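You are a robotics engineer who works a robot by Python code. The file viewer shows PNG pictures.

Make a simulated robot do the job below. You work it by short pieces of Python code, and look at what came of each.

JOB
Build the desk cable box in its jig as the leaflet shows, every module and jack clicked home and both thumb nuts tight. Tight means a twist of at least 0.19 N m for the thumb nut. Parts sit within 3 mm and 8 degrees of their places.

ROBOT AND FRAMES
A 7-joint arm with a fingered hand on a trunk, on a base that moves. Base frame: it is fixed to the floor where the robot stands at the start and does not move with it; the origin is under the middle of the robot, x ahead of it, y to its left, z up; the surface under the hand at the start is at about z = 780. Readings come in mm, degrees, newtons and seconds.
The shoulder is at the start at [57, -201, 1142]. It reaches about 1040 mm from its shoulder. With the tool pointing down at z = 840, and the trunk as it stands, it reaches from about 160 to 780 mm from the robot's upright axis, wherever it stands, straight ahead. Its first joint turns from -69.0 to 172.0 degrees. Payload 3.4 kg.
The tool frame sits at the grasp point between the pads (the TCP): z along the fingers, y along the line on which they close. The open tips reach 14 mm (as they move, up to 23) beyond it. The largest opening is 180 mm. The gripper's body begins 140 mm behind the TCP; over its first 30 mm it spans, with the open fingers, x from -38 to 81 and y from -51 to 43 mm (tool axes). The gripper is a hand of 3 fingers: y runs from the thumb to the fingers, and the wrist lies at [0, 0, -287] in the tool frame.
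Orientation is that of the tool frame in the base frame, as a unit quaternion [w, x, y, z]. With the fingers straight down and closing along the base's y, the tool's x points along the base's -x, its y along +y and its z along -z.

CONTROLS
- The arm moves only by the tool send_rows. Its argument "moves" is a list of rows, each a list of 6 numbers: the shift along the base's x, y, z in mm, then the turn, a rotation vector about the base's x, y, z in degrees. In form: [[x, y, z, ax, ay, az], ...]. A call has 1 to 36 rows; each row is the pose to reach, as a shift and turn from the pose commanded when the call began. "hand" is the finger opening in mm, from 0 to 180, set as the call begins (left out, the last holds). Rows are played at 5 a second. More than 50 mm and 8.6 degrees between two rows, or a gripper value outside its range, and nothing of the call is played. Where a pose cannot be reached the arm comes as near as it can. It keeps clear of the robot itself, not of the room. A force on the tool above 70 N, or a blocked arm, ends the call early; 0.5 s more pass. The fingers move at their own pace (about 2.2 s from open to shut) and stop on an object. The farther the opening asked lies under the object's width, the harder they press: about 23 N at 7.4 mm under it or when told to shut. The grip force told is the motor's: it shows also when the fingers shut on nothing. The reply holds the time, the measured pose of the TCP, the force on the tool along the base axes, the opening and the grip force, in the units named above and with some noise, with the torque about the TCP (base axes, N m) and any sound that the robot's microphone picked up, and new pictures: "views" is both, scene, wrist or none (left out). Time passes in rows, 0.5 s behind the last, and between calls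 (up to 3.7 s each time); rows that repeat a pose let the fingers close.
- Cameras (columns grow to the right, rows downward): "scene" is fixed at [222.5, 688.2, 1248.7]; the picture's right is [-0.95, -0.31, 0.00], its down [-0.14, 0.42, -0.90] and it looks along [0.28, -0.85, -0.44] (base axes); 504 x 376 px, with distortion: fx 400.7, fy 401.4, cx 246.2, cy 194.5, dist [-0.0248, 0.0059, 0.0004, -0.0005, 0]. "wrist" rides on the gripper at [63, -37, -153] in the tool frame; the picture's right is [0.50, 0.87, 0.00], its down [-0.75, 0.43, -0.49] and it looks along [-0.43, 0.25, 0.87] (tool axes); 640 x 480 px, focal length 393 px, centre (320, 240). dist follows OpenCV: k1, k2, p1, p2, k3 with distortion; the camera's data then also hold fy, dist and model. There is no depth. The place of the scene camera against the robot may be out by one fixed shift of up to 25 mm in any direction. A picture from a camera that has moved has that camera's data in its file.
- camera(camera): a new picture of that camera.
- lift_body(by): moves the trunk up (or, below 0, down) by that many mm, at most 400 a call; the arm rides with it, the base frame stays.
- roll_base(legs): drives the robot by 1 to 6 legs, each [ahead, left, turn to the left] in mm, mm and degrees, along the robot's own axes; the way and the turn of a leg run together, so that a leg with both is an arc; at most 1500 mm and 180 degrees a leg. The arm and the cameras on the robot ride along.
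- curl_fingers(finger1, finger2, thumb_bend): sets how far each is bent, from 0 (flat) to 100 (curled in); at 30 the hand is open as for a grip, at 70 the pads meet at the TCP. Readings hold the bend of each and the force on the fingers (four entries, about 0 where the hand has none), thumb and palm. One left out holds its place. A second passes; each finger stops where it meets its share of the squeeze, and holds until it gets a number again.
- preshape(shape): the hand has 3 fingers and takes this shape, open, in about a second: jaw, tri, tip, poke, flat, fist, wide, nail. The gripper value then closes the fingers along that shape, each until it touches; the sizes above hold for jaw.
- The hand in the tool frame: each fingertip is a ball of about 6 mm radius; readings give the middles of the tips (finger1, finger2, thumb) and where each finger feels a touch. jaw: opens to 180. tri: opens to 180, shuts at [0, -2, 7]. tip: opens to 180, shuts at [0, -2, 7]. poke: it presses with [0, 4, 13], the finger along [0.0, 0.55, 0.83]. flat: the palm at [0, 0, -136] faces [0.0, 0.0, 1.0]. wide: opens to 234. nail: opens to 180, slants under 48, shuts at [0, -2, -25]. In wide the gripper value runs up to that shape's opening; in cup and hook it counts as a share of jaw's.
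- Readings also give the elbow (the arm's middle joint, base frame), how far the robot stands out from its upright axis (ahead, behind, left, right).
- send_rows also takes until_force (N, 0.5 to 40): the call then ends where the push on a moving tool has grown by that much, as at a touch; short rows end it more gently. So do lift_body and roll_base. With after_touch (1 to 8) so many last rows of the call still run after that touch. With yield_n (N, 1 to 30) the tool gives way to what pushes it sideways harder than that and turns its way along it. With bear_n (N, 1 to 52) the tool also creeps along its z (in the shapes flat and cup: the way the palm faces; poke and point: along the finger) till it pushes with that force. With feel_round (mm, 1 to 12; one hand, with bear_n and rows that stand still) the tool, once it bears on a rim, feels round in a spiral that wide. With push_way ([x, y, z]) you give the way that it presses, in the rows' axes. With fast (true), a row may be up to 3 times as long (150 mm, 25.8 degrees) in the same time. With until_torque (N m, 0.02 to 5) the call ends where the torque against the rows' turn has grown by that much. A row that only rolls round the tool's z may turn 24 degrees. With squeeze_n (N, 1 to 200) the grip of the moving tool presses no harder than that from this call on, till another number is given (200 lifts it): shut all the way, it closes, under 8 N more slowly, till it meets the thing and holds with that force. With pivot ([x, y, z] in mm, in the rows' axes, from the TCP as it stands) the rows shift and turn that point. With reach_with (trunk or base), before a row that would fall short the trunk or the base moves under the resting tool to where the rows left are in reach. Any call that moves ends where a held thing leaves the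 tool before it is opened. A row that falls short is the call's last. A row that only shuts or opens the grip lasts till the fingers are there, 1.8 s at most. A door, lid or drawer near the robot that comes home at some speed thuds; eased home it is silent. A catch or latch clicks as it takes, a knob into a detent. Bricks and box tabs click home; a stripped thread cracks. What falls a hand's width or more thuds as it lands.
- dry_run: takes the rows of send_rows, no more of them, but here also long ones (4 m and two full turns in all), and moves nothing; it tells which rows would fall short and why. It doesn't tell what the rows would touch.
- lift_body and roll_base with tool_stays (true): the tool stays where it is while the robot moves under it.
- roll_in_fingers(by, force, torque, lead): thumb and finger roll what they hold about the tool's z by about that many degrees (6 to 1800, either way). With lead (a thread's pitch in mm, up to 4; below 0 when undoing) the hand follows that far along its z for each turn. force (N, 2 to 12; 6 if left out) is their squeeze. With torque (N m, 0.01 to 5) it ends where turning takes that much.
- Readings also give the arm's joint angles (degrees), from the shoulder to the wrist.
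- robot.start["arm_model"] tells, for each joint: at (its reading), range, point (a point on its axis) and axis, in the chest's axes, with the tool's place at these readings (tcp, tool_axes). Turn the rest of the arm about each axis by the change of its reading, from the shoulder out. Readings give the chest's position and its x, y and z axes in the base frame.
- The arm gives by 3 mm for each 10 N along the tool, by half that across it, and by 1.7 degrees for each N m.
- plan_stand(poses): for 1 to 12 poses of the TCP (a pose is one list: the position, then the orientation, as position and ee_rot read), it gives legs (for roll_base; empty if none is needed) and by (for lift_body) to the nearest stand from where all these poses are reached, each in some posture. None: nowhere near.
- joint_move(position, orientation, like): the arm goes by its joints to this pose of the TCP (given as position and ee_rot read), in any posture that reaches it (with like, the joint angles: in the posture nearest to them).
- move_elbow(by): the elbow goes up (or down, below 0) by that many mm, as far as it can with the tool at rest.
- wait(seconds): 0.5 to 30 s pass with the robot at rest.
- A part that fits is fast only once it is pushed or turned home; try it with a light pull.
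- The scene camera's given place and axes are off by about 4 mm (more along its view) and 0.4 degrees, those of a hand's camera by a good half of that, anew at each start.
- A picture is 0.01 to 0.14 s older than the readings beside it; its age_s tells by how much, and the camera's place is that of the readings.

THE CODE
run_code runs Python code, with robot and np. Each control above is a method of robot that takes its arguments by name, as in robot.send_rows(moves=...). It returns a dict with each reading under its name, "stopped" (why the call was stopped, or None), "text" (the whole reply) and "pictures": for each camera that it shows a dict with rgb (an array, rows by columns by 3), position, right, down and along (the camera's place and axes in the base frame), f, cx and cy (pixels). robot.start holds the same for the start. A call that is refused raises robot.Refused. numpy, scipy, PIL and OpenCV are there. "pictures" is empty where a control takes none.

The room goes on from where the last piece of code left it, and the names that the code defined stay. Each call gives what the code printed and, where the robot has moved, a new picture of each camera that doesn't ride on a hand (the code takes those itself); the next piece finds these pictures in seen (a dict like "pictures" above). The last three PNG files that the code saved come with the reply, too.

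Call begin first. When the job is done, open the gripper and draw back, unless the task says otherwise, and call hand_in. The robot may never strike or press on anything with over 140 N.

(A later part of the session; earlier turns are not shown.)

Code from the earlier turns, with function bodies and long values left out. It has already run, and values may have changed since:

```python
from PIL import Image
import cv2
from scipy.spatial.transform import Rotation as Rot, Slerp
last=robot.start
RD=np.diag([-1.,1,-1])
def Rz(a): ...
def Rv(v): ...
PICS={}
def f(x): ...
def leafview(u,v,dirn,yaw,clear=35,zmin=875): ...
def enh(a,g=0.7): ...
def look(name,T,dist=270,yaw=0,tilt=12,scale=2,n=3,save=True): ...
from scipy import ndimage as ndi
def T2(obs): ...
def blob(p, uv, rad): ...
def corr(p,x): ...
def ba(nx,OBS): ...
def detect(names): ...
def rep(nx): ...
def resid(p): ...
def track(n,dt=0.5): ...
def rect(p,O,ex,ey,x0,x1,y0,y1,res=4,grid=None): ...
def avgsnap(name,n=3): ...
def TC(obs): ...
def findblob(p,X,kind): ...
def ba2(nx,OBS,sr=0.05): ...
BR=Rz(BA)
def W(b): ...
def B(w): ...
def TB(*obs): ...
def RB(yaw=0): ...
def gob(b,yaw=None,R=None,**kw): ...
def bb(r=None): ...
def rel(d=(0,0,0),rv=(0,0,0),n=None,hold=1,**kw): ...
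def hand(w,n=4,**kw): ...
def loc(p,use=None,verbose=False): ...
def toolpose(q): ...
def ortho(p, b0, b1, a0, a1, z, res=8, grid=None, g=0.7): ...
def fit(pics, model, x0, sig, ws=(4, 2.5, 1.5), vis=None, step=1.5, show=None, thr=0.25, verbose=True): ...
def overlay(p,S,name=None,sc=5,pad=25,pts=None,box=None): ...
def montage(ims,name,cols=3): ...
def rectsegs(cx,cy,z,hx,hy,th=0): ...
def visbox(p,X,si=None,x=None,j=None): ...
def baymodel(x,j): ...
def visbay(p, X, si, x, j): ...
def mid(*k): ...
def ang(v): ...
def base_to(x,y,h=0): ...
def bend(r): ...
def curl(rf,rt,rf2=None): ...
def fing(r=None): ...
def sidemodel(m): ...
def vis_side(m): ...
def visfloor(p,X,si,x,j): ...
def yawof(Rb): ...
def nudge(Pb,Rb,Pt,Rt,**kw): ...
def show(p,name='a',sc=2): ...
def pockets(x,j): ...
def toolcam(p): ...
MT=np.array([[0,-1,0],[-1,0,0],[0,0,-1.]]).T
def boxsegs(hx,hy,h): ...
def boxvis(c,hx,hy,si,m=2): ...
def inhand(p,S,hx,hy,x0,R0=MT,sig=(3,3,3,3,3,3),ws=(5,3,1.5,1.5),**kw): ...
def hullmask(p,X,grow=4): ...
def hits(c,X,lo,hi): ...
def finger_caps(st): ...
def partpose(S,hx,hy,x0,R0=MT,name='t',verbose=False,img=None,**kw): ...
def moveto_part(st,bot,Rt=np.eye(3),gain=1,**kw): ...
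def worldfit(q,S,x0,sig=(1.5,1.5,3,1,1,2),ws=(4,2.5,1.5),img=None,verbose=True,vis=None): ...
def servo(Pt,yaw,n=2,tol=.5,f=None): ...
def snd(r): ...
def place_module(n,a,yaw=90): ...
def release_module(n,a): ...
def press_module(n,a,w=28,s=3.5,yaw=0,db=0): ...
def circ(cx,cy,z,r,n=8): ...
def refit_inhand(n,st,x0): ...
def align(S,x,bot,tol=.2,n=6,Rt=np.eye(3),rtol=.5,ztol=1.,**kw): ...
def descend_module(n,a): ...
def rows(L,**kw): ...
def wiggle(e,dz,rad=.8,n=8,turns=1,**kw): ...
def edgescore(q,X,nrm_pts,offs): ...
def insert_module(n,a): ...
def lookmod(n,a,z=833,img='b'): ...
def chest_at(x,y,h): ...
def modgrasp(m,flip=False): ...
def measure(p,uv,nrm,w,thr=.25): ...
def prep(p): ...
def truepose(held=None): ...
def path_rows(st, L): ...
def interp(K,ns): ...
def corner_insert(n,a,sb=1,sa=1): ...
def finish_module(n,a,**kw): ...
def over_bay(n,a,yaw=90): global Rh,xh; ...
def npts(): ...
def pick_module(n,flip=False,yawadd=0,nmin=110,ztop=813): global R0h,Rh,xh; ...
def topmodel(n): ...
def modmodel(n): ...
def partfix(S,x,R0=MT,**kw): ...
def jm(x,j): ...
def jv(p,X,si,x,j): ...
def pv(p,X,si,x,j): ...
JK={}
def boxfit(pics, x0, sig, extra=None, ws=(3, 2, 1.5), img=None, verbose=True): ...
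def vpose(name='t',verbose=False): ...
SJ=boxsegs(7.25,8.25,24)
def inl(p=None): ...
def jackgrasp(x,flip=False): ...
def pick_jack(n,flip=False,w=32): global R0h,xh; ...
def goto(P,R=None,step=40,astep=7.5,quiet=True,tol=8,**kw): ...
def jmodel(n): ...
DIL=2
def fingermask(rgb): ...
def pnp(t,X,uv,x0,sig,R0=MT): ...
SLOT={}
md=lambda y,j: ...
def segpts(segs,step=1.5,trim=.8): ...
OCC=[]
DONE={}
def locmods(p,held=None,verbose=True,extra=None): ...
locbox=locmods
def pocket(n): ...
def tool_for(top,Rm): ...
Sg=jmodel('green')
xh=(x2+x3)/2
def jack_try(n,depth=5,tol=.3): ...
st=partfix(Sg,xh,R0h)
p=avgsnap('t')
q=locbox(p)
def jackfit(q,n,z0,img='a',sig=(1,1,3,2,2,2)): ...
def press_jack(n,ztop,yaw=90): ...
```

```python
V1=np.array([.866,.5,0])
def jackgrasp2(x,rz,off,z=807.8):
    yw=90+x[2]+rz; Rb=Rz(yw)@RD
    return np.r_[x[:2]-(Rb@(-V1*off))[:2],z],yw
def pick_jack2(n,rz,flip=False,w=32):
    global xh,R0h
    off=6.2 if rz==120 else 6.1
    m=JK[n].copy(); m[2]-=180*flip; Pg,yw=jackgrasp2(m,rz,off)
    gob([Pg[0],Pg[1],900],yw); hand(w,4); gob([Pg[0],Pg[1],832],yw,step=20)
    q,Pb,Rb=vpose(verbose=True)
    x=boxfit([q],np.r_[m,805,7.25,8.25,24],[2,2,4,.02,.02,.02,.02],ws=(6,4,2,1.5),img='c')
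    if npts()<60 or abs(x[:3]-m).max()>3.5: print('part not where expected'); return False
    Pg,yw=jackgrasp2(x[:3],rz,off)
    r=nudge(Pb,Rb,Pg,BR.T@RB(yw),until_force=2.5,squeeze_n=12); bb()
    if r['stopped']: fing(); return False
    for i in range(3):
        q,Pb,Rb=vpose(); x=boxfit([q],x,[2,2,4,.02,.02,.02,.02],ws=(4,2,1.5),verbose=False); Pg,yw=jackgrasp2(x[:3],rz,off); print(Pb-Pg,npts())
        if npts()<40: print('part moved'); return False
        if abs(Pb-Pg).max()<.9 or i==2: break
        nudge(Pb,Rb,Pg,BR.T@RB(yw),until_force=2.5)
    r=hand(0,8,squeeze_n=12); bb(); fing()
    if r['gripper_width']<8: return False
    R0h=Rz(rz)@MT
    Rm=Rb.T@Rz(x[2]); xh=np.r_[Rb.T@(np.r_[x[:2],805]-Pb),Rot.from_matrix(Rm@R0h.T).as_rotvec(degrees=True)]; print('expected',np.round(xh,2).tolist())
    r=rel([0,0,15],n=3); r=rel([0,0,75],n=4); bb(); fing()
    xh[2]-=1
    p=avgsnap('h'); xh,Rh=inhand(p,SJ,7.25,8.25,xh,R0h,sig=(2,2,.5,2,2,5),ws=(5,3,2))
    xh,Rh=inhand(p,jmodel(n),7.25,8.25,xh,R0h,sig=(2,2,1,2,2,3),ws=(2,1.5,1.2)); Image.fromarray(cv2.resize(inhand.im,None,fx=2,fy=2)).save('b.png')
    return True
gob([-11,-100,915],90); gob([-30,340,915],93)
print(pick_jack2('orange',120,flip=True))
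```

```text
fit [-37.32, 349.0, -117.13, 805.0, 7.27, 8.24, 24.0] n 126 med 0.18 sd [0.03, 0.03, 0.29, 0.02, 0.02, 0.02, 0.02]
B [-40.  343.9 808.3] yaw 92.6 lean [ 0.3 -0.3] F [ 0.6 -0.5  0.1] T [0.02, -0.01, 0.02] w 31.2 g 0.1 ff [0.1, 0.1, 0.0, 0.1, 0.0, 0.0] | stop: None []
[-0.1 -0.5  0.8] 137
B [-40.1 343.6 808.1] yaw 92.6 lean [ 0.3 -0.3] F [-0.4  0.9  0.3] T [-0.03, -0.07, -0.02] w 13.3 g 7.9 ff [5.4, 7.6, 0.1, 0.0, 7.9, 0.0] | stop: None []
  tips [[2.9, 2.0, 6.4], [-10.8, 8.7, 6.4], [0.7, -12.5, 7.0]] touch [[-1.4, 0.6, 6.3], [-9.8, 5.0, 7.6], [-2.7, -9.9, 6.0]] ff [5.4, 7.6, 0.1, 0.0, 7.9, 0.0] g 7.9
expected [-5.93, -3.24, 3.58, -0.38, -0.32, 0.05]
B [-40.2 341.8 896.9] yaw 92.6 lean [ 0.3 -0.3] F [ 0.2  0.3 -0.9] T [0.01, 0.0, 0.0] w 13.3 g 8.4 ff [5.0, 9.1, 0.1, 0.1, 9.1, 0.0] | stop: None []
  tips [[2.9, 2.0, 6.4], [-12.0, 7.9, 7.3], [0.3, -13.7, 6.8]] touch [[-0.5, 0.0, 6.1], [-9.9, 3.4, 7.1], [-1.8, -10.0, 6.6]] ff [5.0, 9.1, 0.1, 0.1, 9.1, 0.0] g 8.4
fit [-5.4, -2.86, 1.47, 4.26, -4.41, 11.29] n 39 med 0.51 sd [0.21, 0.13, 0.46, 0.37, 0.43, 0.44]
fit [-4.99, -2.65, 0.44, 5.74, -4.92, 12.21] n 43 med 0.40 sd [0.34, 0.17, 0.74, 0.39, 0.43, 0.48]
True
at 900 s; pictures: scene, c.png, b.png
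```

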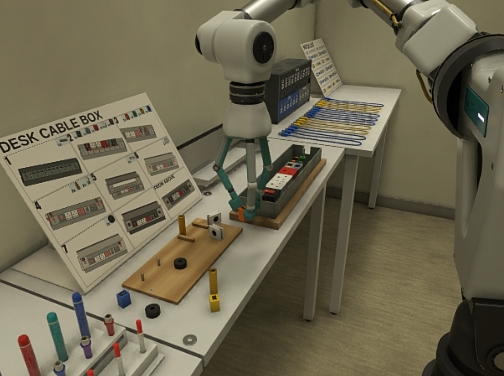

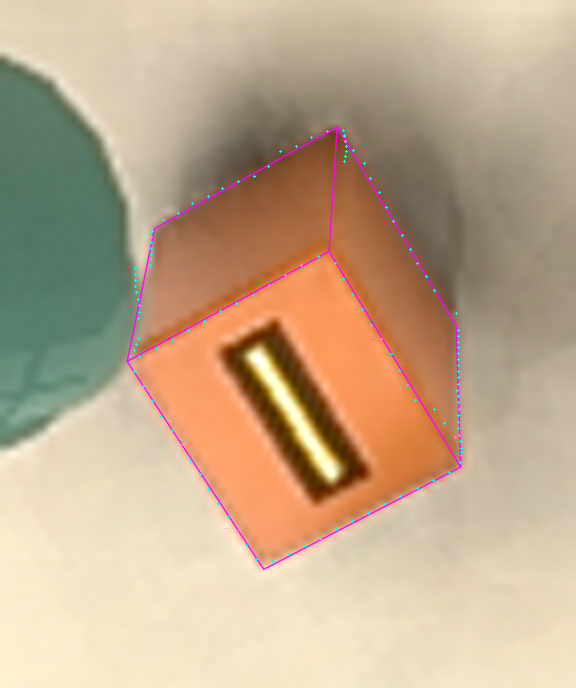

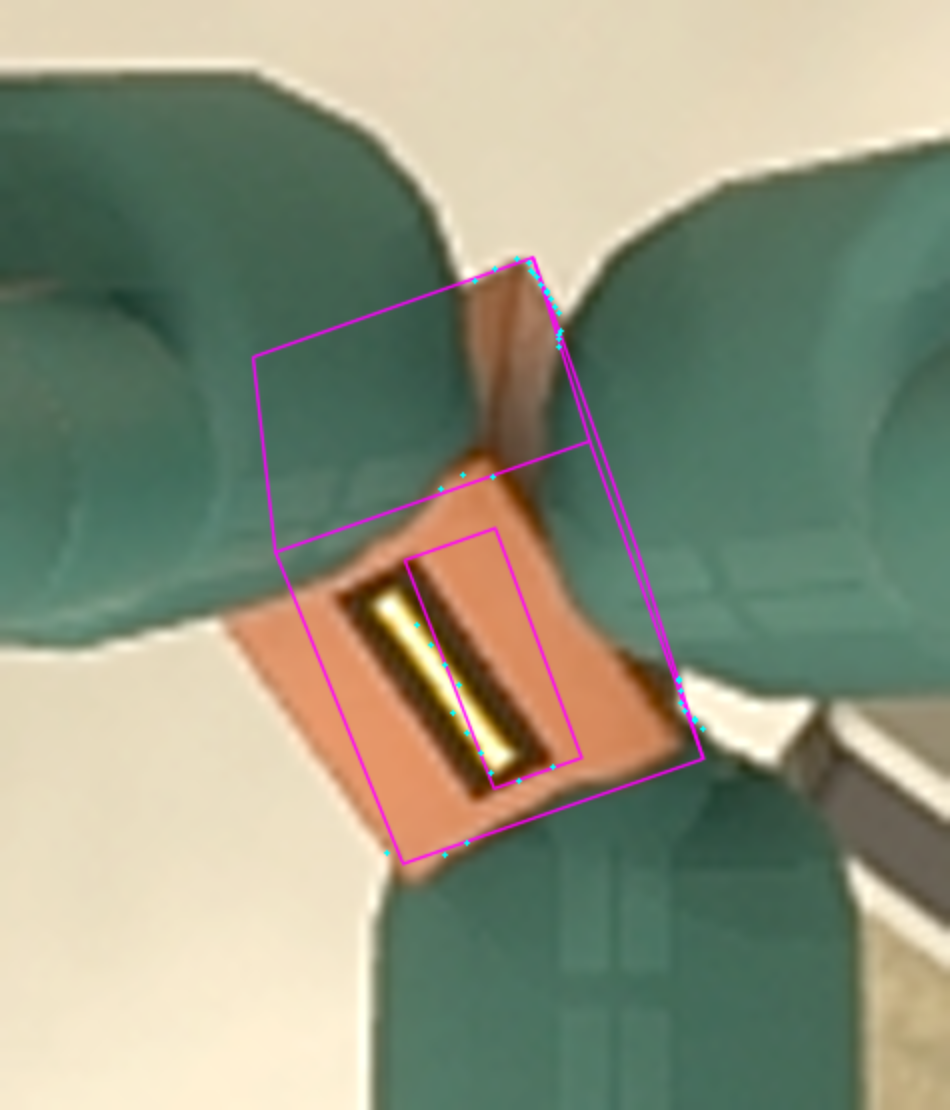

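```python
def slot_init(p,x0,R0):
    t=toolcam(p); res=8
    im=rect(t,[0,0,x0[2]],[1,0,0],[0,1,0],x0[0]-12,x0[0]+12,x0[1]-12,x0[1]+12,res).astype(float)
    fm=(im[...,1]>im[...,0]*1.22)&(im[...,2]>im[...,0]*1.08)&(im[...,2]>im[...,1]*.72)&(im[...,2]<im[...,1]*1.05)
    mx=im.max(2); c=im[96-50:96+50,96-50:96+50]; ref=np.percentile(mx[46:146,46:146][~fm[46:146,46:146]],65)
    dk=(mx<ref*.6)&~fm; dk=ndi.binary_fill_holes(ndi.binary_closing(dk,iterations=2)); dk=ndi.binary_opening(dk,iterations=8)
    lab,n=ndi.label(dk); cs=np.array(ndi.center_of_mass(dk,lab,range(1,n+1))); k=np.argmin(np.linalg.norm(cs-96,axis=1))+1
    yy,xx=np.nonzero(lab==k); P=np.stack([x0[0]-12+(xx+.5)/res,x0[1]+12-(yy+.5)/res],1)
    w,v=np.linalg.eigh(np.cov(P.T)); ax=v[:,1]; a0=(Rv(x0[3:6])@R0)[:2,1]
    if ax@a0<0: ax=-ax
    x=np.array(x0,float); x[:2]=P.mean(0); x[5]+=np.degrees(np.arctan2(a0[0]*ax[1]-a0[1]*ax[0],a0@ax))
    print('slot',x,'half sizes',np.sqrt(3*w)); return x,np.sqrt(3*w)
def jack_inhand(n,p,x0):
    x,hs=slot_init(p,x0,R0h)
    if n not in SLOT: SLOT[n]=rectsegs(0,0,.3,*hs)
    x,_=inhand(p,jmodel(n),7.25,8.25,x,R0h,sig=(1,1,.5,2,2,2),ws=(2.5,1.5))
    x,_=inhand(p,jmodel(n),7.25,8.25,x,R0h,sig=(1,1,.7,2,2,2),ws=(1.5,1.2)); Image.fromarray(cv2.resize(inhand.im,None,fx=2,fy=2)).save('b.png')
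    return x
xh=jack_inhand('orange',PICS['h'],np.array([-6.5,-4,2.3,0,0,0]))
```

```text
slot [-7.9 -3.6  2.3  0.   0.  -0.8] half sizes [2.1 5.9]
fit [-7.79, -3.74, 2.22, -1.57, 2.5, -0.68] n 87 med 0.21 sd [0.16, 0.08, 0.34, 0.32, 0.29, 0.32]
fit [-7.76, -3.8, 2.22, -3.21, 1.62, -1.33] n 86 med 0.20 sd [0.2, 0.11, 0.42, 0.42, 0.39, 0.35]
at 900 s; pictures: b.png
```

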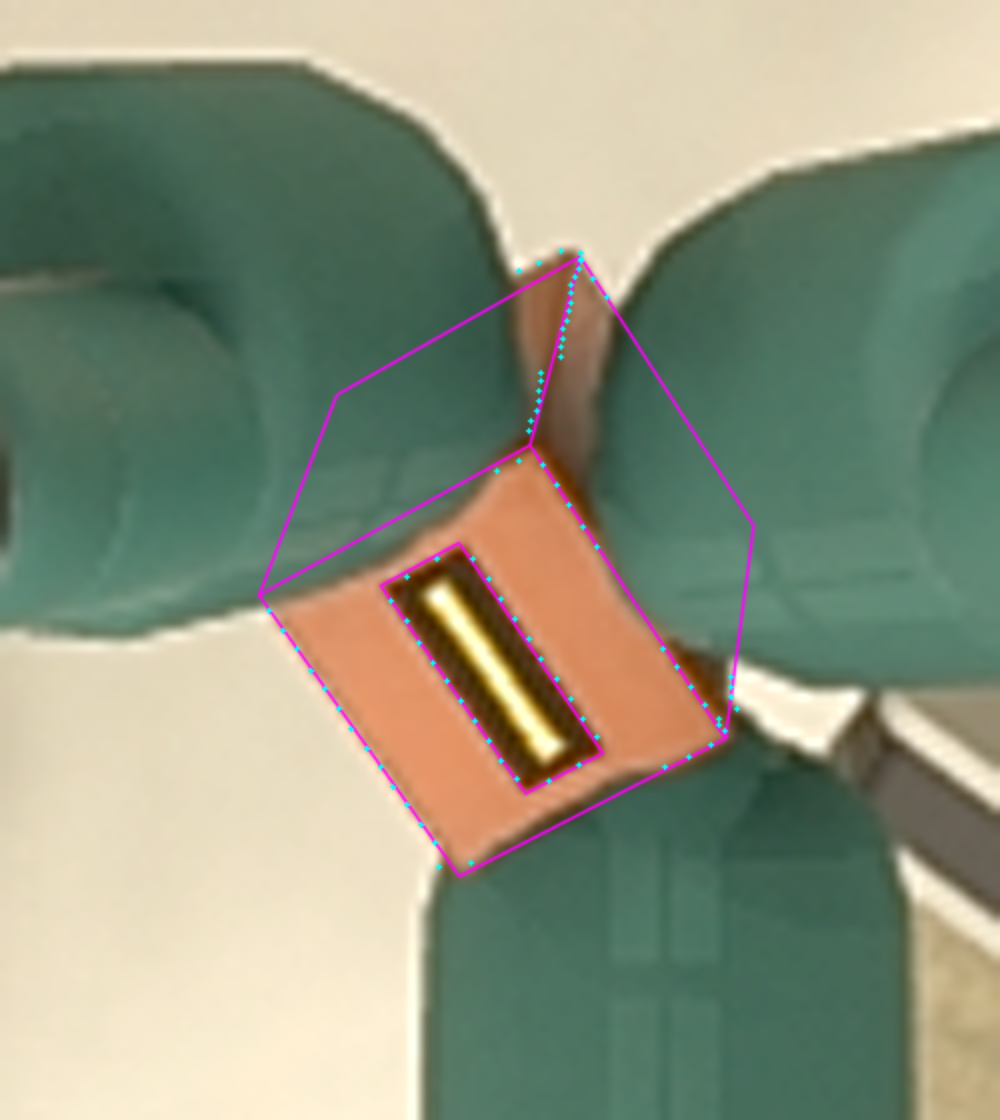

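```python
def inhand2(p,S,hx,hy,x0,R0,sig,ws,verbose=True,step=.5,nov=True):
    t=toolcam(p)
    def Rp(x): return Rv(x[3:6])@R0
    md=lambda x,j: S@Rp(x).T+x[:3]
    vis=lambda p_,X,si,x,j: boxvis(Rp(x).T@(p_['position']-x[:3]),hx,hy,si)&~(nov&(si>=8)&(si<12))
    x=fit([t],md,x0,sig,ws=ws,vis=vis,step=step,verbose=verbose)
    inhand.im=overlay(t,md(x,0)[vis(t,None,np.arange(len(S)),x,0)],pts=fit.data[0][2],sc=10,pad=15)
    return x
def segpts(segs,step=1.5,trim=None):
    trim=min(step,.8); out=[]
    for i,s_ in enumerate(segs):
        L=np.linalg.norm(np.array(s_[1])-s_[0])
        if L<4.5: out+=[(i,.3),(i,.7)]; continue
        n=max(2,int((L-2*trim)/step)); out+=[(i,t) for t in np.linspace(trim/L,1-trim/L,n)]
    return np.array([o[0] for o in out]),np.array([o[1] for o in out])
def jack_inhand(n,p,x0,init=True):
    x=np.array(x0,float)
    if init:
        x,hs=slot_init(p,x0,R0h)
        if n not in SLOT: SLOT[n]=rectsegs(0,0,.3,*hs)
    x=inhand2(p,jmodel(n),7.25,8.25,x,R0h,(1,1,.4,2,2,2),(3,2))
    x=inhand2(p,jmodel(n),7.25,8.25,x,R0h,(1,1,.4,2,2,2),(1.5,1.2)); Image.fromarray(inhand.im).save('b.png')
    return x
xh=jack_inhand('orange',PICS['h'],np.array([-6.5,-4,2.2,0,0,0]))
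def over_pocket(n):
    c,th=pocket(n); Pt,Rt=tool_for(c+[0,0,24+45],Rz(th)); print(c,Pt,yawof(BR.T@Rt))
    gob([0,200,915],R=Rt); gob([Pt[0],Pt[1],915],R=Rt); gob(Pt,R=Rt)
    return partfix(jmodel(n),xh,R0h,img='a',verbose=True)
st=over_pocket('orange'); fing()
x2=inhand2(PICS['t'],jmodel('orange'),7.25,8.25,xh,R0h,(1,1,.2,2,2,2),(2,1.5,1.2)); Image.fromarray(inhand.im).save('c.png')
```

```text
slot [-7.9 -3.7  2.2  0.   0.  -1.2] half sizes [2.1 5.9]
fit [-7.7, -3.77, 2.03, -0.97, 2.39, -0.54] n 127 med 0.13 sd [0.11, 0.06, 0.25, 0.2, 0.17, 0.21]
fit [-7.68, -3.79, 2.0, -1.04, 2.55, -0.59] n 130 med 0.12 sd [0.12, 0.06, 0.26, 0.21, 0.18, 0.23]
[  11.5 -122.4  822.1] [  20.1 -122.   892.7] -150.5860424586033
loc inliers 583 635 shift [ 0.1  0.7 -0.5]
top [11.88, -122.42, 891.7] bot [11.89, -122.36, 867.7] rot [0.14, -0.02, 0.17] | tcp [  20.5 -121.9  893.3] read [  21.4 -122.7  892.9]
  tips [[3.5, 1.0, 6.3], [-11.9, 6.9, 7.0], [0.3, -13.7, 6.8]] touch [[-1.3, -1.0, 6.4], [-10.5, 4.0, 6.9], [-1.6, -10.9, 7.0]] ff [3.6, 10.1, 0.0, 0.0, 10.2, 0.0] g 8.0
fit [-7.87, -3.03, 1.96, 1.35, 3.66, -0.74] n 136 med 0.16 sd [0.08, 0.05, 0.18, 0.23, 0.2, 0.3]
at 908 s; pictures: scene, b.png, a.png, c.png
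```

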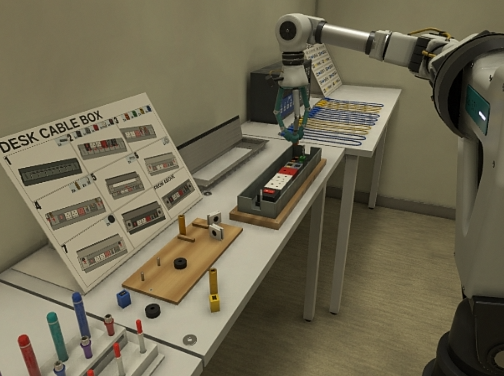

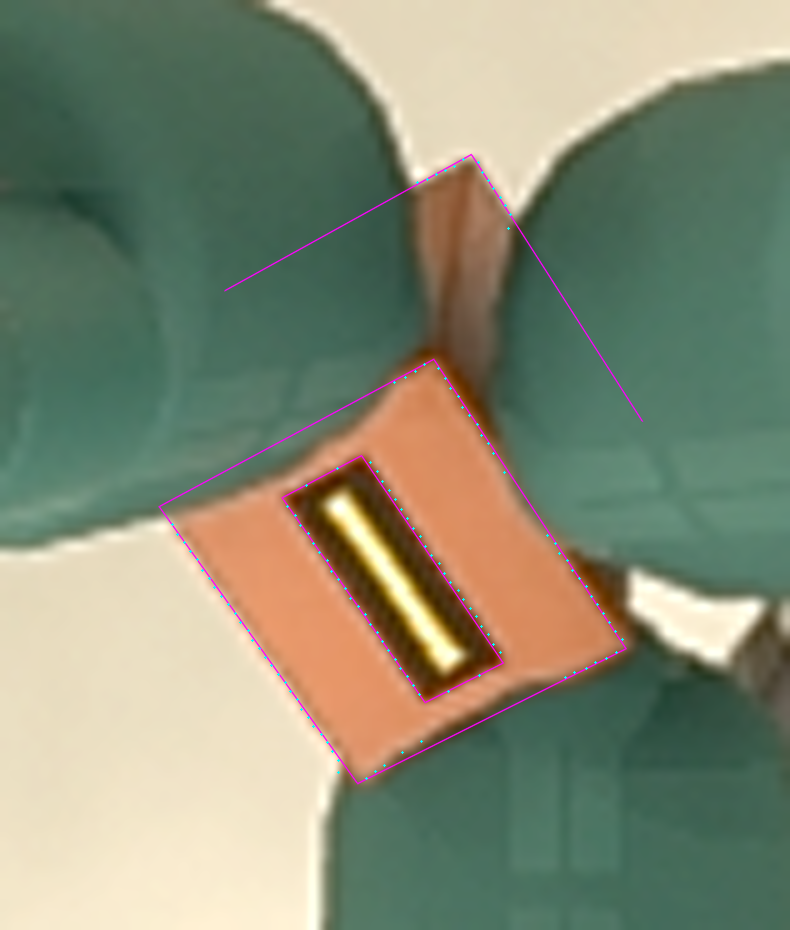

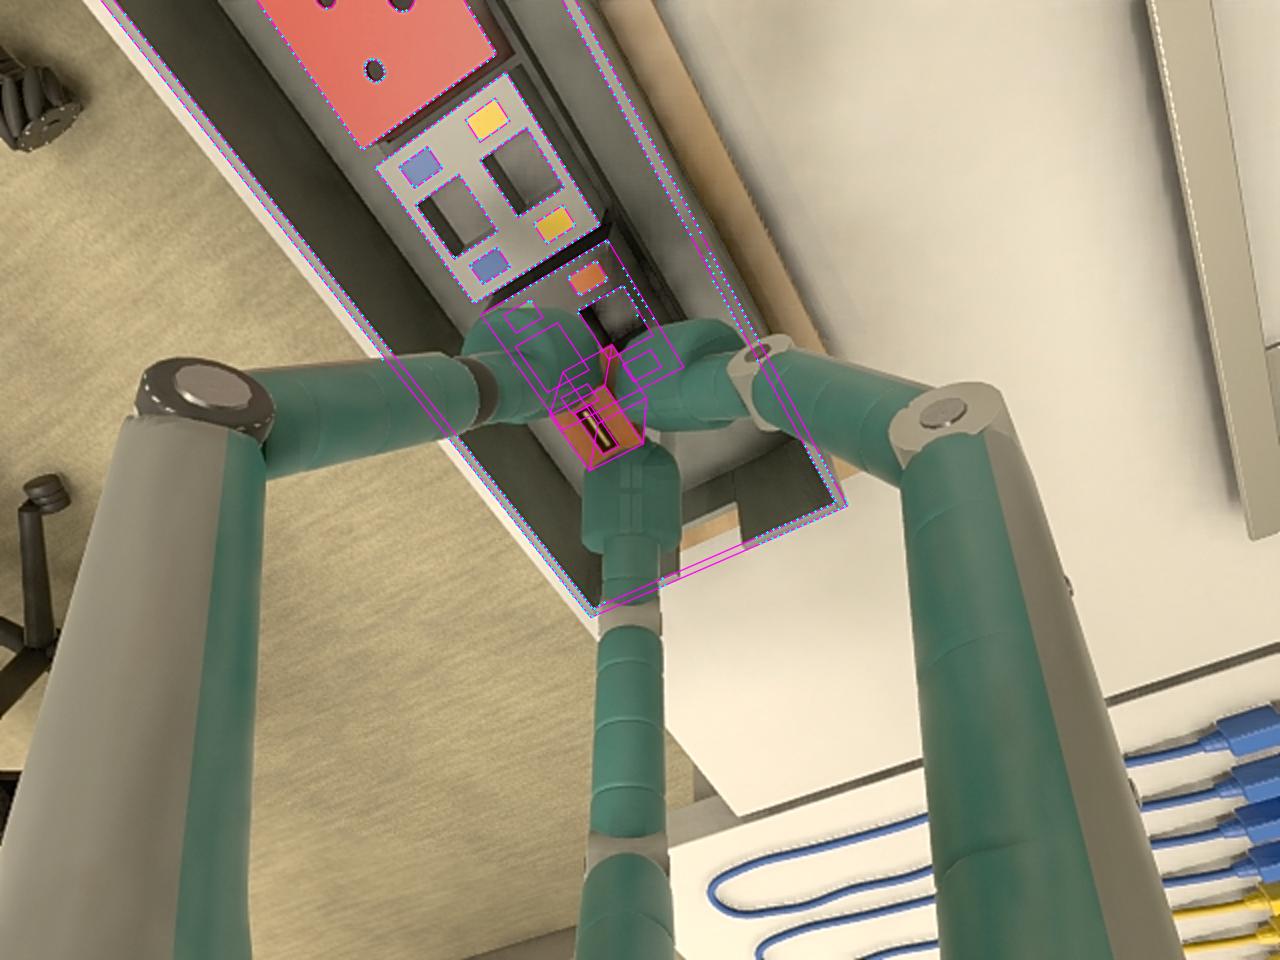

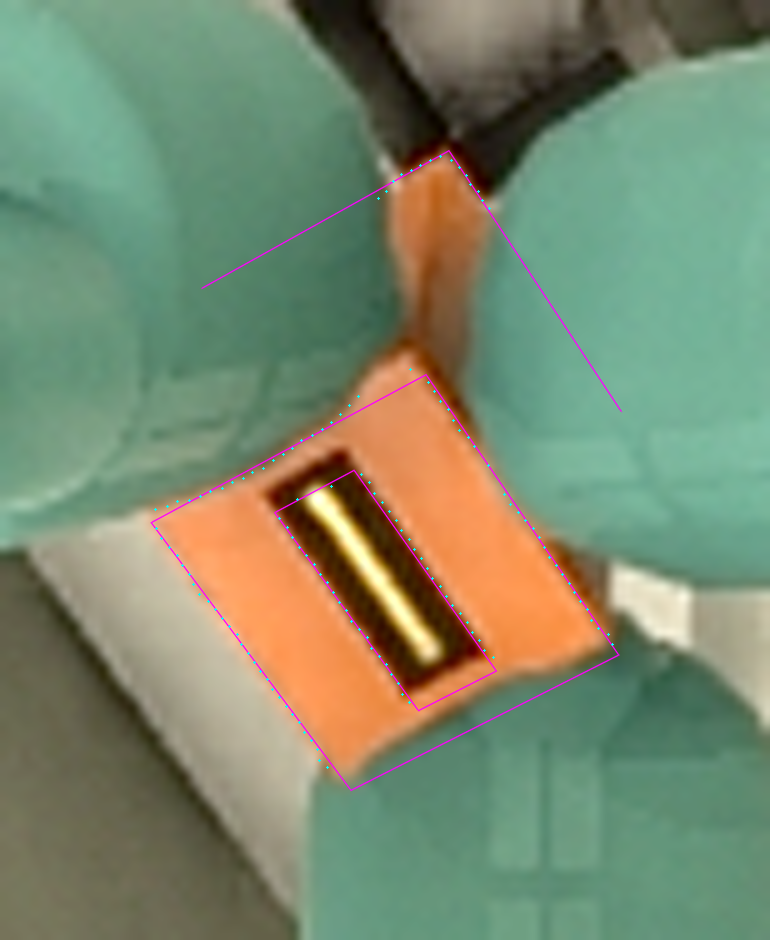

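```python
def fmask0(a): return (a[...,1]>a[...,0]*1.13)&(a[...,2]>a[...,0]*1.02)&(a[...,2]>a[...,1]*.72)&(a[...,2]<a[...,1]*1.05)&(a[...,1]>25)
def fingermask(rgb):
    a=cv2.GaussianBlur(rgb,(3,3),0).astype(float)
    return ndi.binary_dilation(ndi.binary_opening(fmask0(a),iterations=1),iterations=DIL)
xh=jack_inhand('orange',PICS['t'],xh)
def jack_down(n):
    c,th=pocket(n); S=jmodel(n)
    st=partfix(S,xh,R0h)
    for dz in (20,12.5,5):
        r=moveto_part(st,c+[0,0,dz],Rz(th),until_force=3); st=partfix(S,xh,R0h)
        if r['stopped']: bb(); return False
    return True
if jack_down('orange'):
    x2=jack_inhand('orange',PICS['t'],xh); fing()
```

```text
slot [-7.4 -3.9  2.  -1.   2.5 -1.1] half sizes [2.1 5.9]
fit [-7.53, -3.75, 2.16, -0.88, 2.3, -1.68] n 131 med 0.20 sd [0.12, 0.06, 0.27, 0.21, 0.19, 0.24]
fit [-7.41, -3.91, 2.03, -1.14, 2.18, -1.41] n 127 med 0.14 sd [0.13, 0.06, 0.28, 0.22, 0.22, 0.27]
top [12.05, -122.19, 891.71] bot [11.95, -122.24, 867.71] rot [-0.1, 0.24, 0.99] | tcp [  20.5 -121.9  893.3] read [  21.4 -122.7  892.9]
top [12.44, -122.89, 866.68] bot [12.39, -123.06, 842.69] rot [-0.43, 0.13, -0.07] | tcp [  20.9 -122.8  868.3] read [  21.  -123.1  868.6]
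top [10.84, -122.24, 858.17] bot [10.84, -122.12, 834.17] rot [0.28, -0.01, -0.07] | tcp [  19.3 -122.1  859.8] read [  19.4 -122.8  859.2]
top [10.74, -122.44, 851.62] bot [10.76, -122.33, 827.62] rot [0.28, -0.05, -0.07] | tcp [  19.2 -122.3  853.3] read [  19.  -122.5  853.2]
slot [-7.6 -3.8  2.  -1.1  2.2 -0.7] half sizes [2.1 5.9]
fit [-7.51, -3.79, 1.73, -0.06, 2.31, -0.99] n 128 med 0.17 sd [0.12, 0.06, 0.27, 0.2, 0.18, 0.23]
fit [-7.4, -3.9, 1.53, -0.28, 2.25, -1.07] n 124 med 0.11 sd [0.12, 0.06, 0.28, 0.21, 0.2, 0.26]
  tips [[3.4, 1.4, 6.4], [-11.9, 6.9, 7.0], [-0.3, -13.3, 5.0]] touch [[-0.6, 0.5, 5.9], [-9.4, 4.1, 7.3], [-2.5, -10.5, 5.1]] ff [3.8, 10.3, 0.0, 0.1, 10.1, 0.0] g 8.7
at 914 s; pictures: scene, b.png
```

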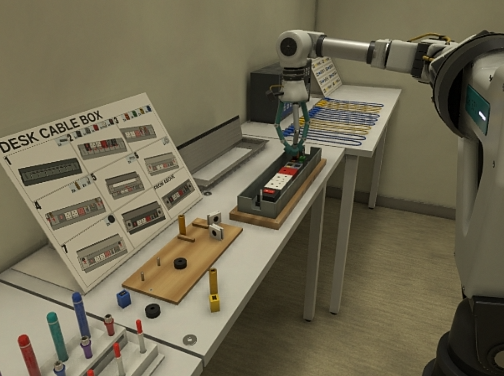

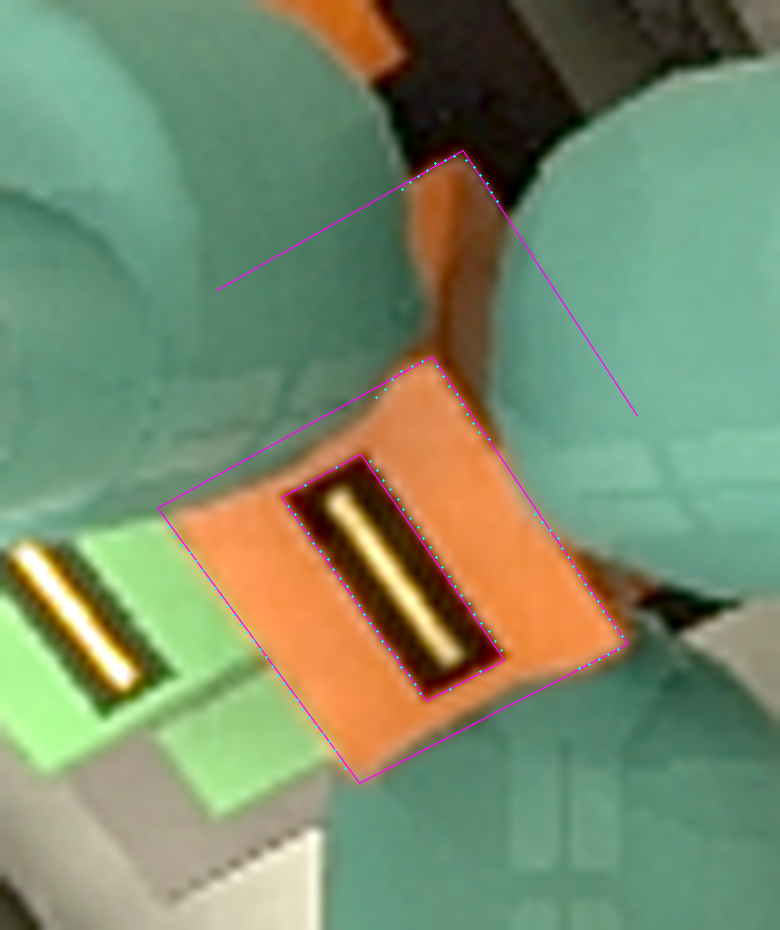

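```python
xh=(xh+x2)/2
def jack_insert(n,goal=6.5):
    c,th=pocket(n); S=jmodel(n)
    st=align(S,xh,c+[0,0,1.6],Rt=Rz(th),R0=R0h,tol=.3,rtol=.8,ztol=.8,n=6)
    for k in range(4):
        e=c-st['bot']; depth=e[2]
        if depth>2.6: break
        g=.5 if k==0 else 1.2
        dz=depth-4.5; nn=int(abs(dz)*2)
        L=[[e[0]*g,e[1]*g,dz*i/nn] for i in range(nn+1)]
        r=rows(L+[L[-1]],until_force=3); bb()
        st=partfix(S,xh,R0h); print('mean F',last.get('mean force'))
    e=c-st['bot']
    x2=inhand2(PICS['t'],np.concatenate([S[:4],S[:4],S[:4],S[12:]]),7.25,8.25,xh,R0h,(1,1,.5,.5,.5,2),(2.5,1.5,1.2)); Image.fromarray(inhand.im).save('b.png')
    if e[2]<2.6 or last['mean force'][2]>3 or abs(x2[:2]-xh[:2]).max()>.7: return False,st
    r=rel([e[0]*.5,e[1]*.5,e[2]-goal],n=6,until_force=4); bb(); fing()
    st=partfix(S,xh,R0h); return True,st
ok,st=jack_insert('orange'); print(ok)
```

```text
top [10.75, -122.46, 851.88] bot [10.7, -122.18, 827.88] rot [0.67, 0.14, -0.25] | tcp [  19.2 -122.4  853.3] read [  19.  -122.5  853.2]
top [12.47, -122.09, 848.06] bot [12.49, -122.19, 824.06] rot [-0.23, -0.06, -0.19] | tcp [  20.9 -122.   849.5] read [  20.9 -121.6  849.6]
top [11.22, -122.16, 847.46] bot [11.26, -122.25, 823.46] rot [-0.22, -0.09, -0.19] | tcp [  19.7 -122.   848.9] read [  19.2 -122.4  848.8]
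B [  21.1 -121.2  847.1] yaw -151.3 lean [-2.3 -0.7] F [-0.2 -0.4 -0.3] T [-0.01, -0.0, 0.01] w 13.8 g 10.0 ff [5.0, 11.6, 0.1, 0.0, 11.5, 0.1] | stop: stopped in row 10: the force on the tool changed by as much as was asked; the commanded pose now lies on the row's line, as far along as the tool got []
top [12.42, -121.91, 845.2] bot [12.45, -122.02, 821.2] rot [-0.26, -0.05, -0.16] | tcp [  20.9 -121.8  846.7] read [  21.2 -121.2  847.3]
mean F [-0.04, -0.09, 0.42]
B [  18.4 -121.9  845.5] yaw -151.3 lean [-2.3 -0.7] F [ 0.4  0.3 -0.1] T [-0.01, -0.02, -0.01] w 13.5 g 9.3 ff [3.8, 10.4, 0.0, 0.0, 10.5, 0.0] | stop: stopped in row 5: the force on the tool changed by as much as was asked; the commanded pose now lies on the row's line, as far along as the tool got []
top [11.03, -122.35, 845.01] bot [11.06, -122.43, 821.01] rot [-0.18, -0.08, -0.2] | tcp [  19.5 -122.2  846.5] read [  18.5 -121.9  845.7]
mean F [-0.07, -0.08, -0.25]
B [  18.3 -122.5  843.6] yaw -151.3 lean [-2.3 -0.7] F [-0.3 -0.4  1.8] T [0.03, 0.02, -0.02] w 12.9 g 7.9 ff [3.4, 10.5, 0.0, 0.1, 10.7, 0.0] | stop: None []
top [11.29, -122.28, 841.7] bot [11.32, -122.37, 817.7] rot [-0.21, -0.07, -0.19] | tcp [  19.7 -122.2  843.2] read [  18.1 -122.2  843.3]
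mean F [0.89, 0.27, 2.09]
fit [-7.79, -3.93, 1.77, -0.84, 2.12, -1.45] n 143 med 0.16 sd [0.17, 0.08, 0.36, 0.41, 0.42, 0.24]
B [  20.6 -123.3  841.6] yaw -151.3 lean [-2.3 -0.7] F [0.7 0.5 2.8] T [0.04, -0.01, -0.02] w 13.6 g 12.0 ff [6.0, 12.4, 0.0, 0.0, 12.8, 0.1] | stop: None []
  tips [[1.5, 1.0, 5.8], [-11.9, 6.9, 7.0], [-0.1, -14.3, 5.9]] touch [[-1.2, -1.5, 6.1], [-9.9, 4.1, 6.9], [-1.7, -11.6, 6.4]] ff [6.0, 12.4, 0.0, 0.0, 12.8, 0.1] g 12.0
top [11.15, -122.39, 840.88] bot [11.17, -122.48, 816.88] rot [-0.23, -0.05, -0.17] | tcp [  19.6 -122.3  842.3] read [  20.6 -123.3  841.6]
True
at 927 s; pictures: scene, b.png
```

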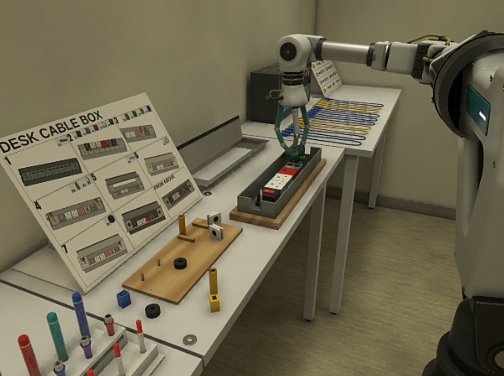

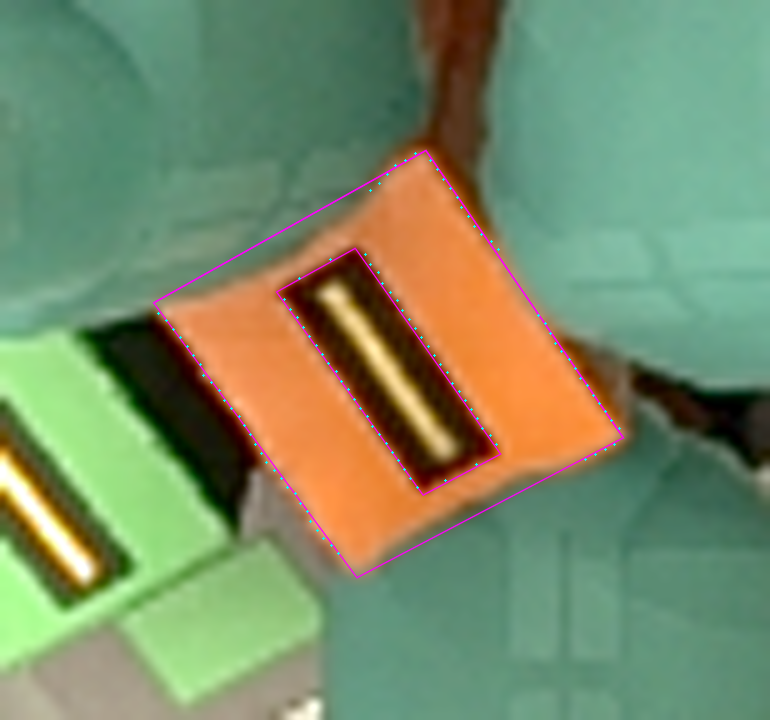

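```python
def jack_release(n,st):
    r=curl(8,18,18); bb(); fing()
    r=rel([0,0,30],n=5); hand(40,4)
    p=avgsnap('t'); q=locbox(p); return jackfit(q,n,st['top'][2],img='c')
x=jack_release('orange',st)
c,th=pocket('orange')
if abs(x[:2]-c[:2]).max()<1.5: print(press_jack('orange',st['top'][2],yaw=180))
```

```text
B [  19.3 -122.7  841. ] yaw -151.3 lean [-2.3 -0.7] F [-0.1  0.6 -0.1] T [0.01, 0.01, 0.03] w 10.0 g 0.1 ff [0.0, 0.1, 0.0, 0.1, 0.0, 0.0] | stop: None []
  tips [[7.2, 3.5, 7.0], [-16.4, 10.3, 6.7], [-0.3, -20.2, 7.1]] touch None ff [0.0, 0.1, 0.0, 0.1, 0.0, 0.0] g 0.1
loc inliers 588 670 shift [-0.3 -0.3 -0.6]
fit [10.24, -122.37, 841.33, -0.85, -1.47, -0.02] n 76 med 0.11 sd [0.27, 0.3, 0.9, 0.93, 0.91, 0.36]
  tips [[4.1, 3.7, 7.2], [-3.6, 4.4, 7.8], [0.1, -3.1, 7.1]] touch None ff [0.0, 0.0, 0.0, 0.0, 0.0, 0.0] g 12.2
servo [  10.6 -122.   858.4]
B [   9.8 -122.2  855.4] yaw -179.8 lean [-0.   0.2] F [-0.3  1.3  0.4] T [-0.03, -0.0, -0.02] w 0.1 g 11.6 ff [0.0, 0.1, 0.0, 0.0, 0.0, 0.0] | stop: stopped in row 7: the force on the tool changed by as much as was asked; the commanded pose now lies on the row's line, as far along as the tool got []
  tips [[4.1, 3.7, 7.2], [-3.6, 4.4, 7.8], [0.1, -3.1, 7.1]] touch None ff [0.0, 0.1, 0.0, 0.0, 0.0, 0.0] g 11.6
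  z 855.1 [0.6 0.7 1.2] []
  z 854.6 [-0.7 -0.2  3.6] []
  z 852.0 [-0.9 -0.7  2.4] []
  z 851.0 [-0.7 -0.5  5. ] []
  z 850.5 [-0.1 -1.6  4.9] []
  z 850.6 [-1.5 -2.4  7. ] []
  z 850.0 [-0.7 -3.1  9.1] []
  z 849.1 [-1.7 -2.  11. ] []
  z 846.0 [-0.7 -2.4  7.4] ['heard: snap']
  z 845.2 [-1.9 -1.9  9.7] []
  tips [[4.2, 4.0, 7.0], [-4.3, 4.3, 7.2], [0.1, -3.1, 7.1]] touch None ff [0.0, 0.0, 0.0, 0.0, 0.1, 0.0] g 11.8
fit [11.29, -122.34, 831.01, 0.02, 0.7, -0.03] n 76 med 0.04 sd [0.28, 0.15, 0.96, 1.28, 1.07, 0.39]
True
at 952 s; pictures: scene, c.png, a.png
```

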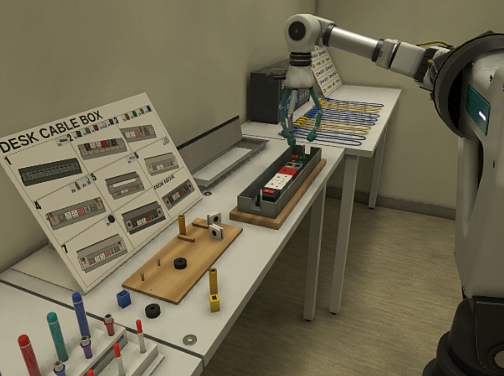

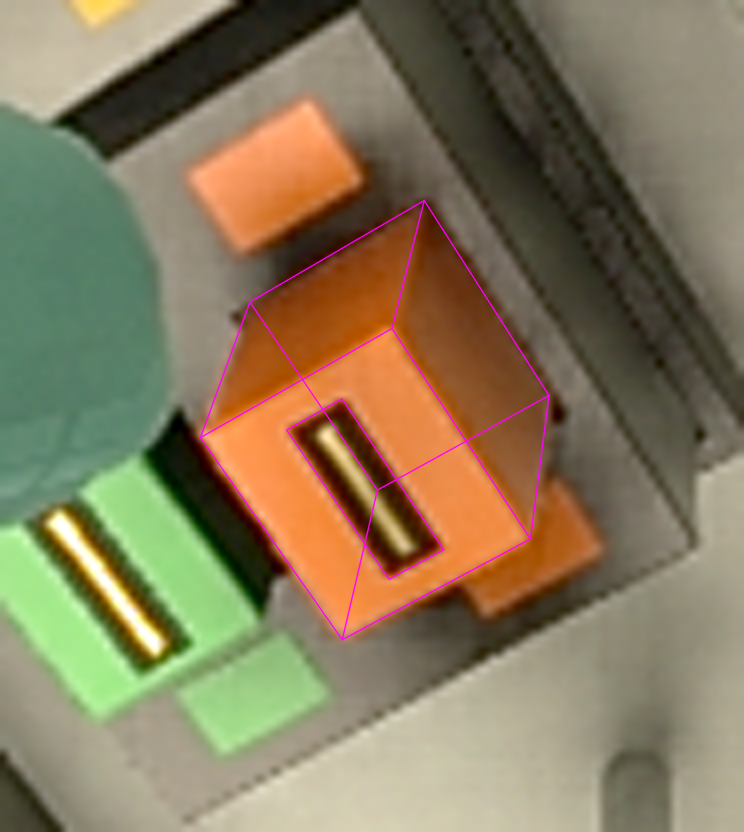

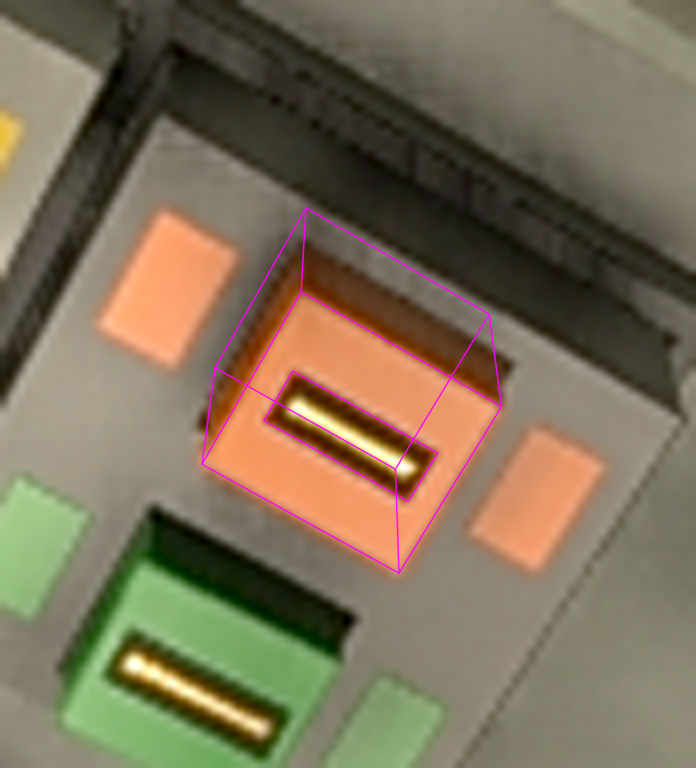

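```python
def pick_jack2(n,rz,flip=False,w=32):
    global xh,R0h
    off=7.4 if rz==120 else 6.2
    m=JK[n].copy(); m[2]-=180*flip; Pg,yw=jackgrasp2(m,rz,off)
    gob([Pg[0],Pg[1],905],yw); hand(w,4); gob([Pg[0],Pg[1],832],yw,step=20)
    q,Pb,Rb=vpose(verbose=True)
    x=boxfit([q],np.r_[m,805,7.25,8.25,24],[2,2,4,.02,.02,.02,.02],ws=(7,4,2,1.5),img='c')
    if npts()<60 or abs(x[:3]-m).max()>3.5: print('part not where expected'); return False
    Pg,yw=jackgrasp2(x[:3],rz,off)
    r=nudge(Pb,Rb,Pg,BR.T@RB(yw),until_force=2.5,squeeze_n=12); bb()
    if r['stopped']: fing(); return False
    for i in range(3):
        q,Pb,Rb=vpose(); x=boxfit([q],x,[2,2,4,.02,.02,.02,.02],ws=(4,2,1.5),verbose=False); Pg,yw=jackgrasp2(x[:3],rz,off); print(Pb-Pg,npts())
        if npts()<40: print('part moved'); return False
        if abs(Pb-Pg).max()<.9 or i==2: break
        nudge(Pb,Rb,Pg,BR.T@RB(yw),until_force=2.5)
    r=hand(0,8,squeeze_n=12); bb(); fing()
    if r['gripper_width']<8: return False
    R0h=Rz(rz)@MT
    Rm=Rb.T@Rz(x[2]); xh=np.r_[Rb.T@(np.r_[x[:2],805]-Pb),Rot.from_matrix(Rm@R0h.T).as_rotvec(degrees=True)]; print('expected',np.round(xh,2).tolist())
    r=rel([0,0,15],n=3); r=rel([0,0,85],n=4); bb(); fing()
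    xh[2]-=1.3
    p=avgsnap('h'); xh=jack_inhand(n,p,xh)
    return True
gob([0,-60,935],120); gob([20,250,935],104); base_to(20,385)
print(pick_jack2('blue',30))
```

```text
base [16.4, 377.8, 0.1] None [ -0.1 413.5 933.5]
fit [94.02, 559.1, -15.7, 805.0, 7.23, 8.26, 24.0] n 144 med 0.16 sd [0.03, 0.03, 0.25, 0.02, 0.02, 0.02, 0.02]
B [ 93.2 552.7 806.7] yaw 104.1 lean [ 0.4 -0.2] F [0.2 0.9 0.5] T [0.01, -0.01, 0.0] w 32.0 g 0.1 ff [0.0, 0.0, 0.0, 0.0, 0.0, 0.0] | stop: None []
[ 0.3 -1.2 -0.6] 130
[-0.3 -0.4  0.1] 132
B [ 91.8 553.2 808. ] yaw 105.3 lean [0.  0.3] F [-0.8 -0.2  0.7] T [0.01, 0.0, -0.01] w 12.8 g 10.4 ff [7.0, 8.1, 0.1, 0.1, 8.0, 0.0] | stop: None []
  tips [[1.2, 0.9, 5.9], [-13.7, 7.7, 6.0], [0.2, -11.0, 6.4]] touch [[-2.4, -0.9, 6.6], [-11.2, 4.5, 6.0], [-2.4, -7.4, 5.5]] ff [7.0, 8.1, 0.1, 0.1, 8.0, 0.0] g 10.4
expected [-5.56, -3.61, 2.98, -0.19, 0.23, 1.48]
B [ 93.2 553.3 907.1] yaw 105.3 lean [0.  0.3] F [-0.   0.1 -1.2] T [-0.01, 0.02, 0.03] w 12.7 g 12.2 ff [8.2, 10.3, 0.0, 0.0, 10.0, 0.1] | stop: None []
  tips [[1.2, 0.9, 6.2], [-13.7, 7.7, 6.0], [0.2, -11.0, 6.4]] touch [[-1.6, -0.9, 5.8], [-11.0, 4.9, 5.8], [-2.2, -8.3, 6.0]] ff [8.2, 10.3, 0.0, 0.0, 10.0, 0.1] g 12.2
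slot [-10.7  -4.1   1.7  -0.2   0.2   5.7] half sizes [4.1 5.7]
fit [-10.23, -4.35, 0.83, -2.26, 0.64, 1.5] n 101 med 0.33 sd [0.17, 0.07, 0.36, 0.73, 0.65, 0.35]
fit [-10.03, -4.38, 0.48, -3.54, -0.22, 2.24] n 101 med 0.25 sd [0.18, 0.08, 0.37, 0.86, 0.79, 0.42]
True
at 977 s; pictures: scene, c.png, b.png
```

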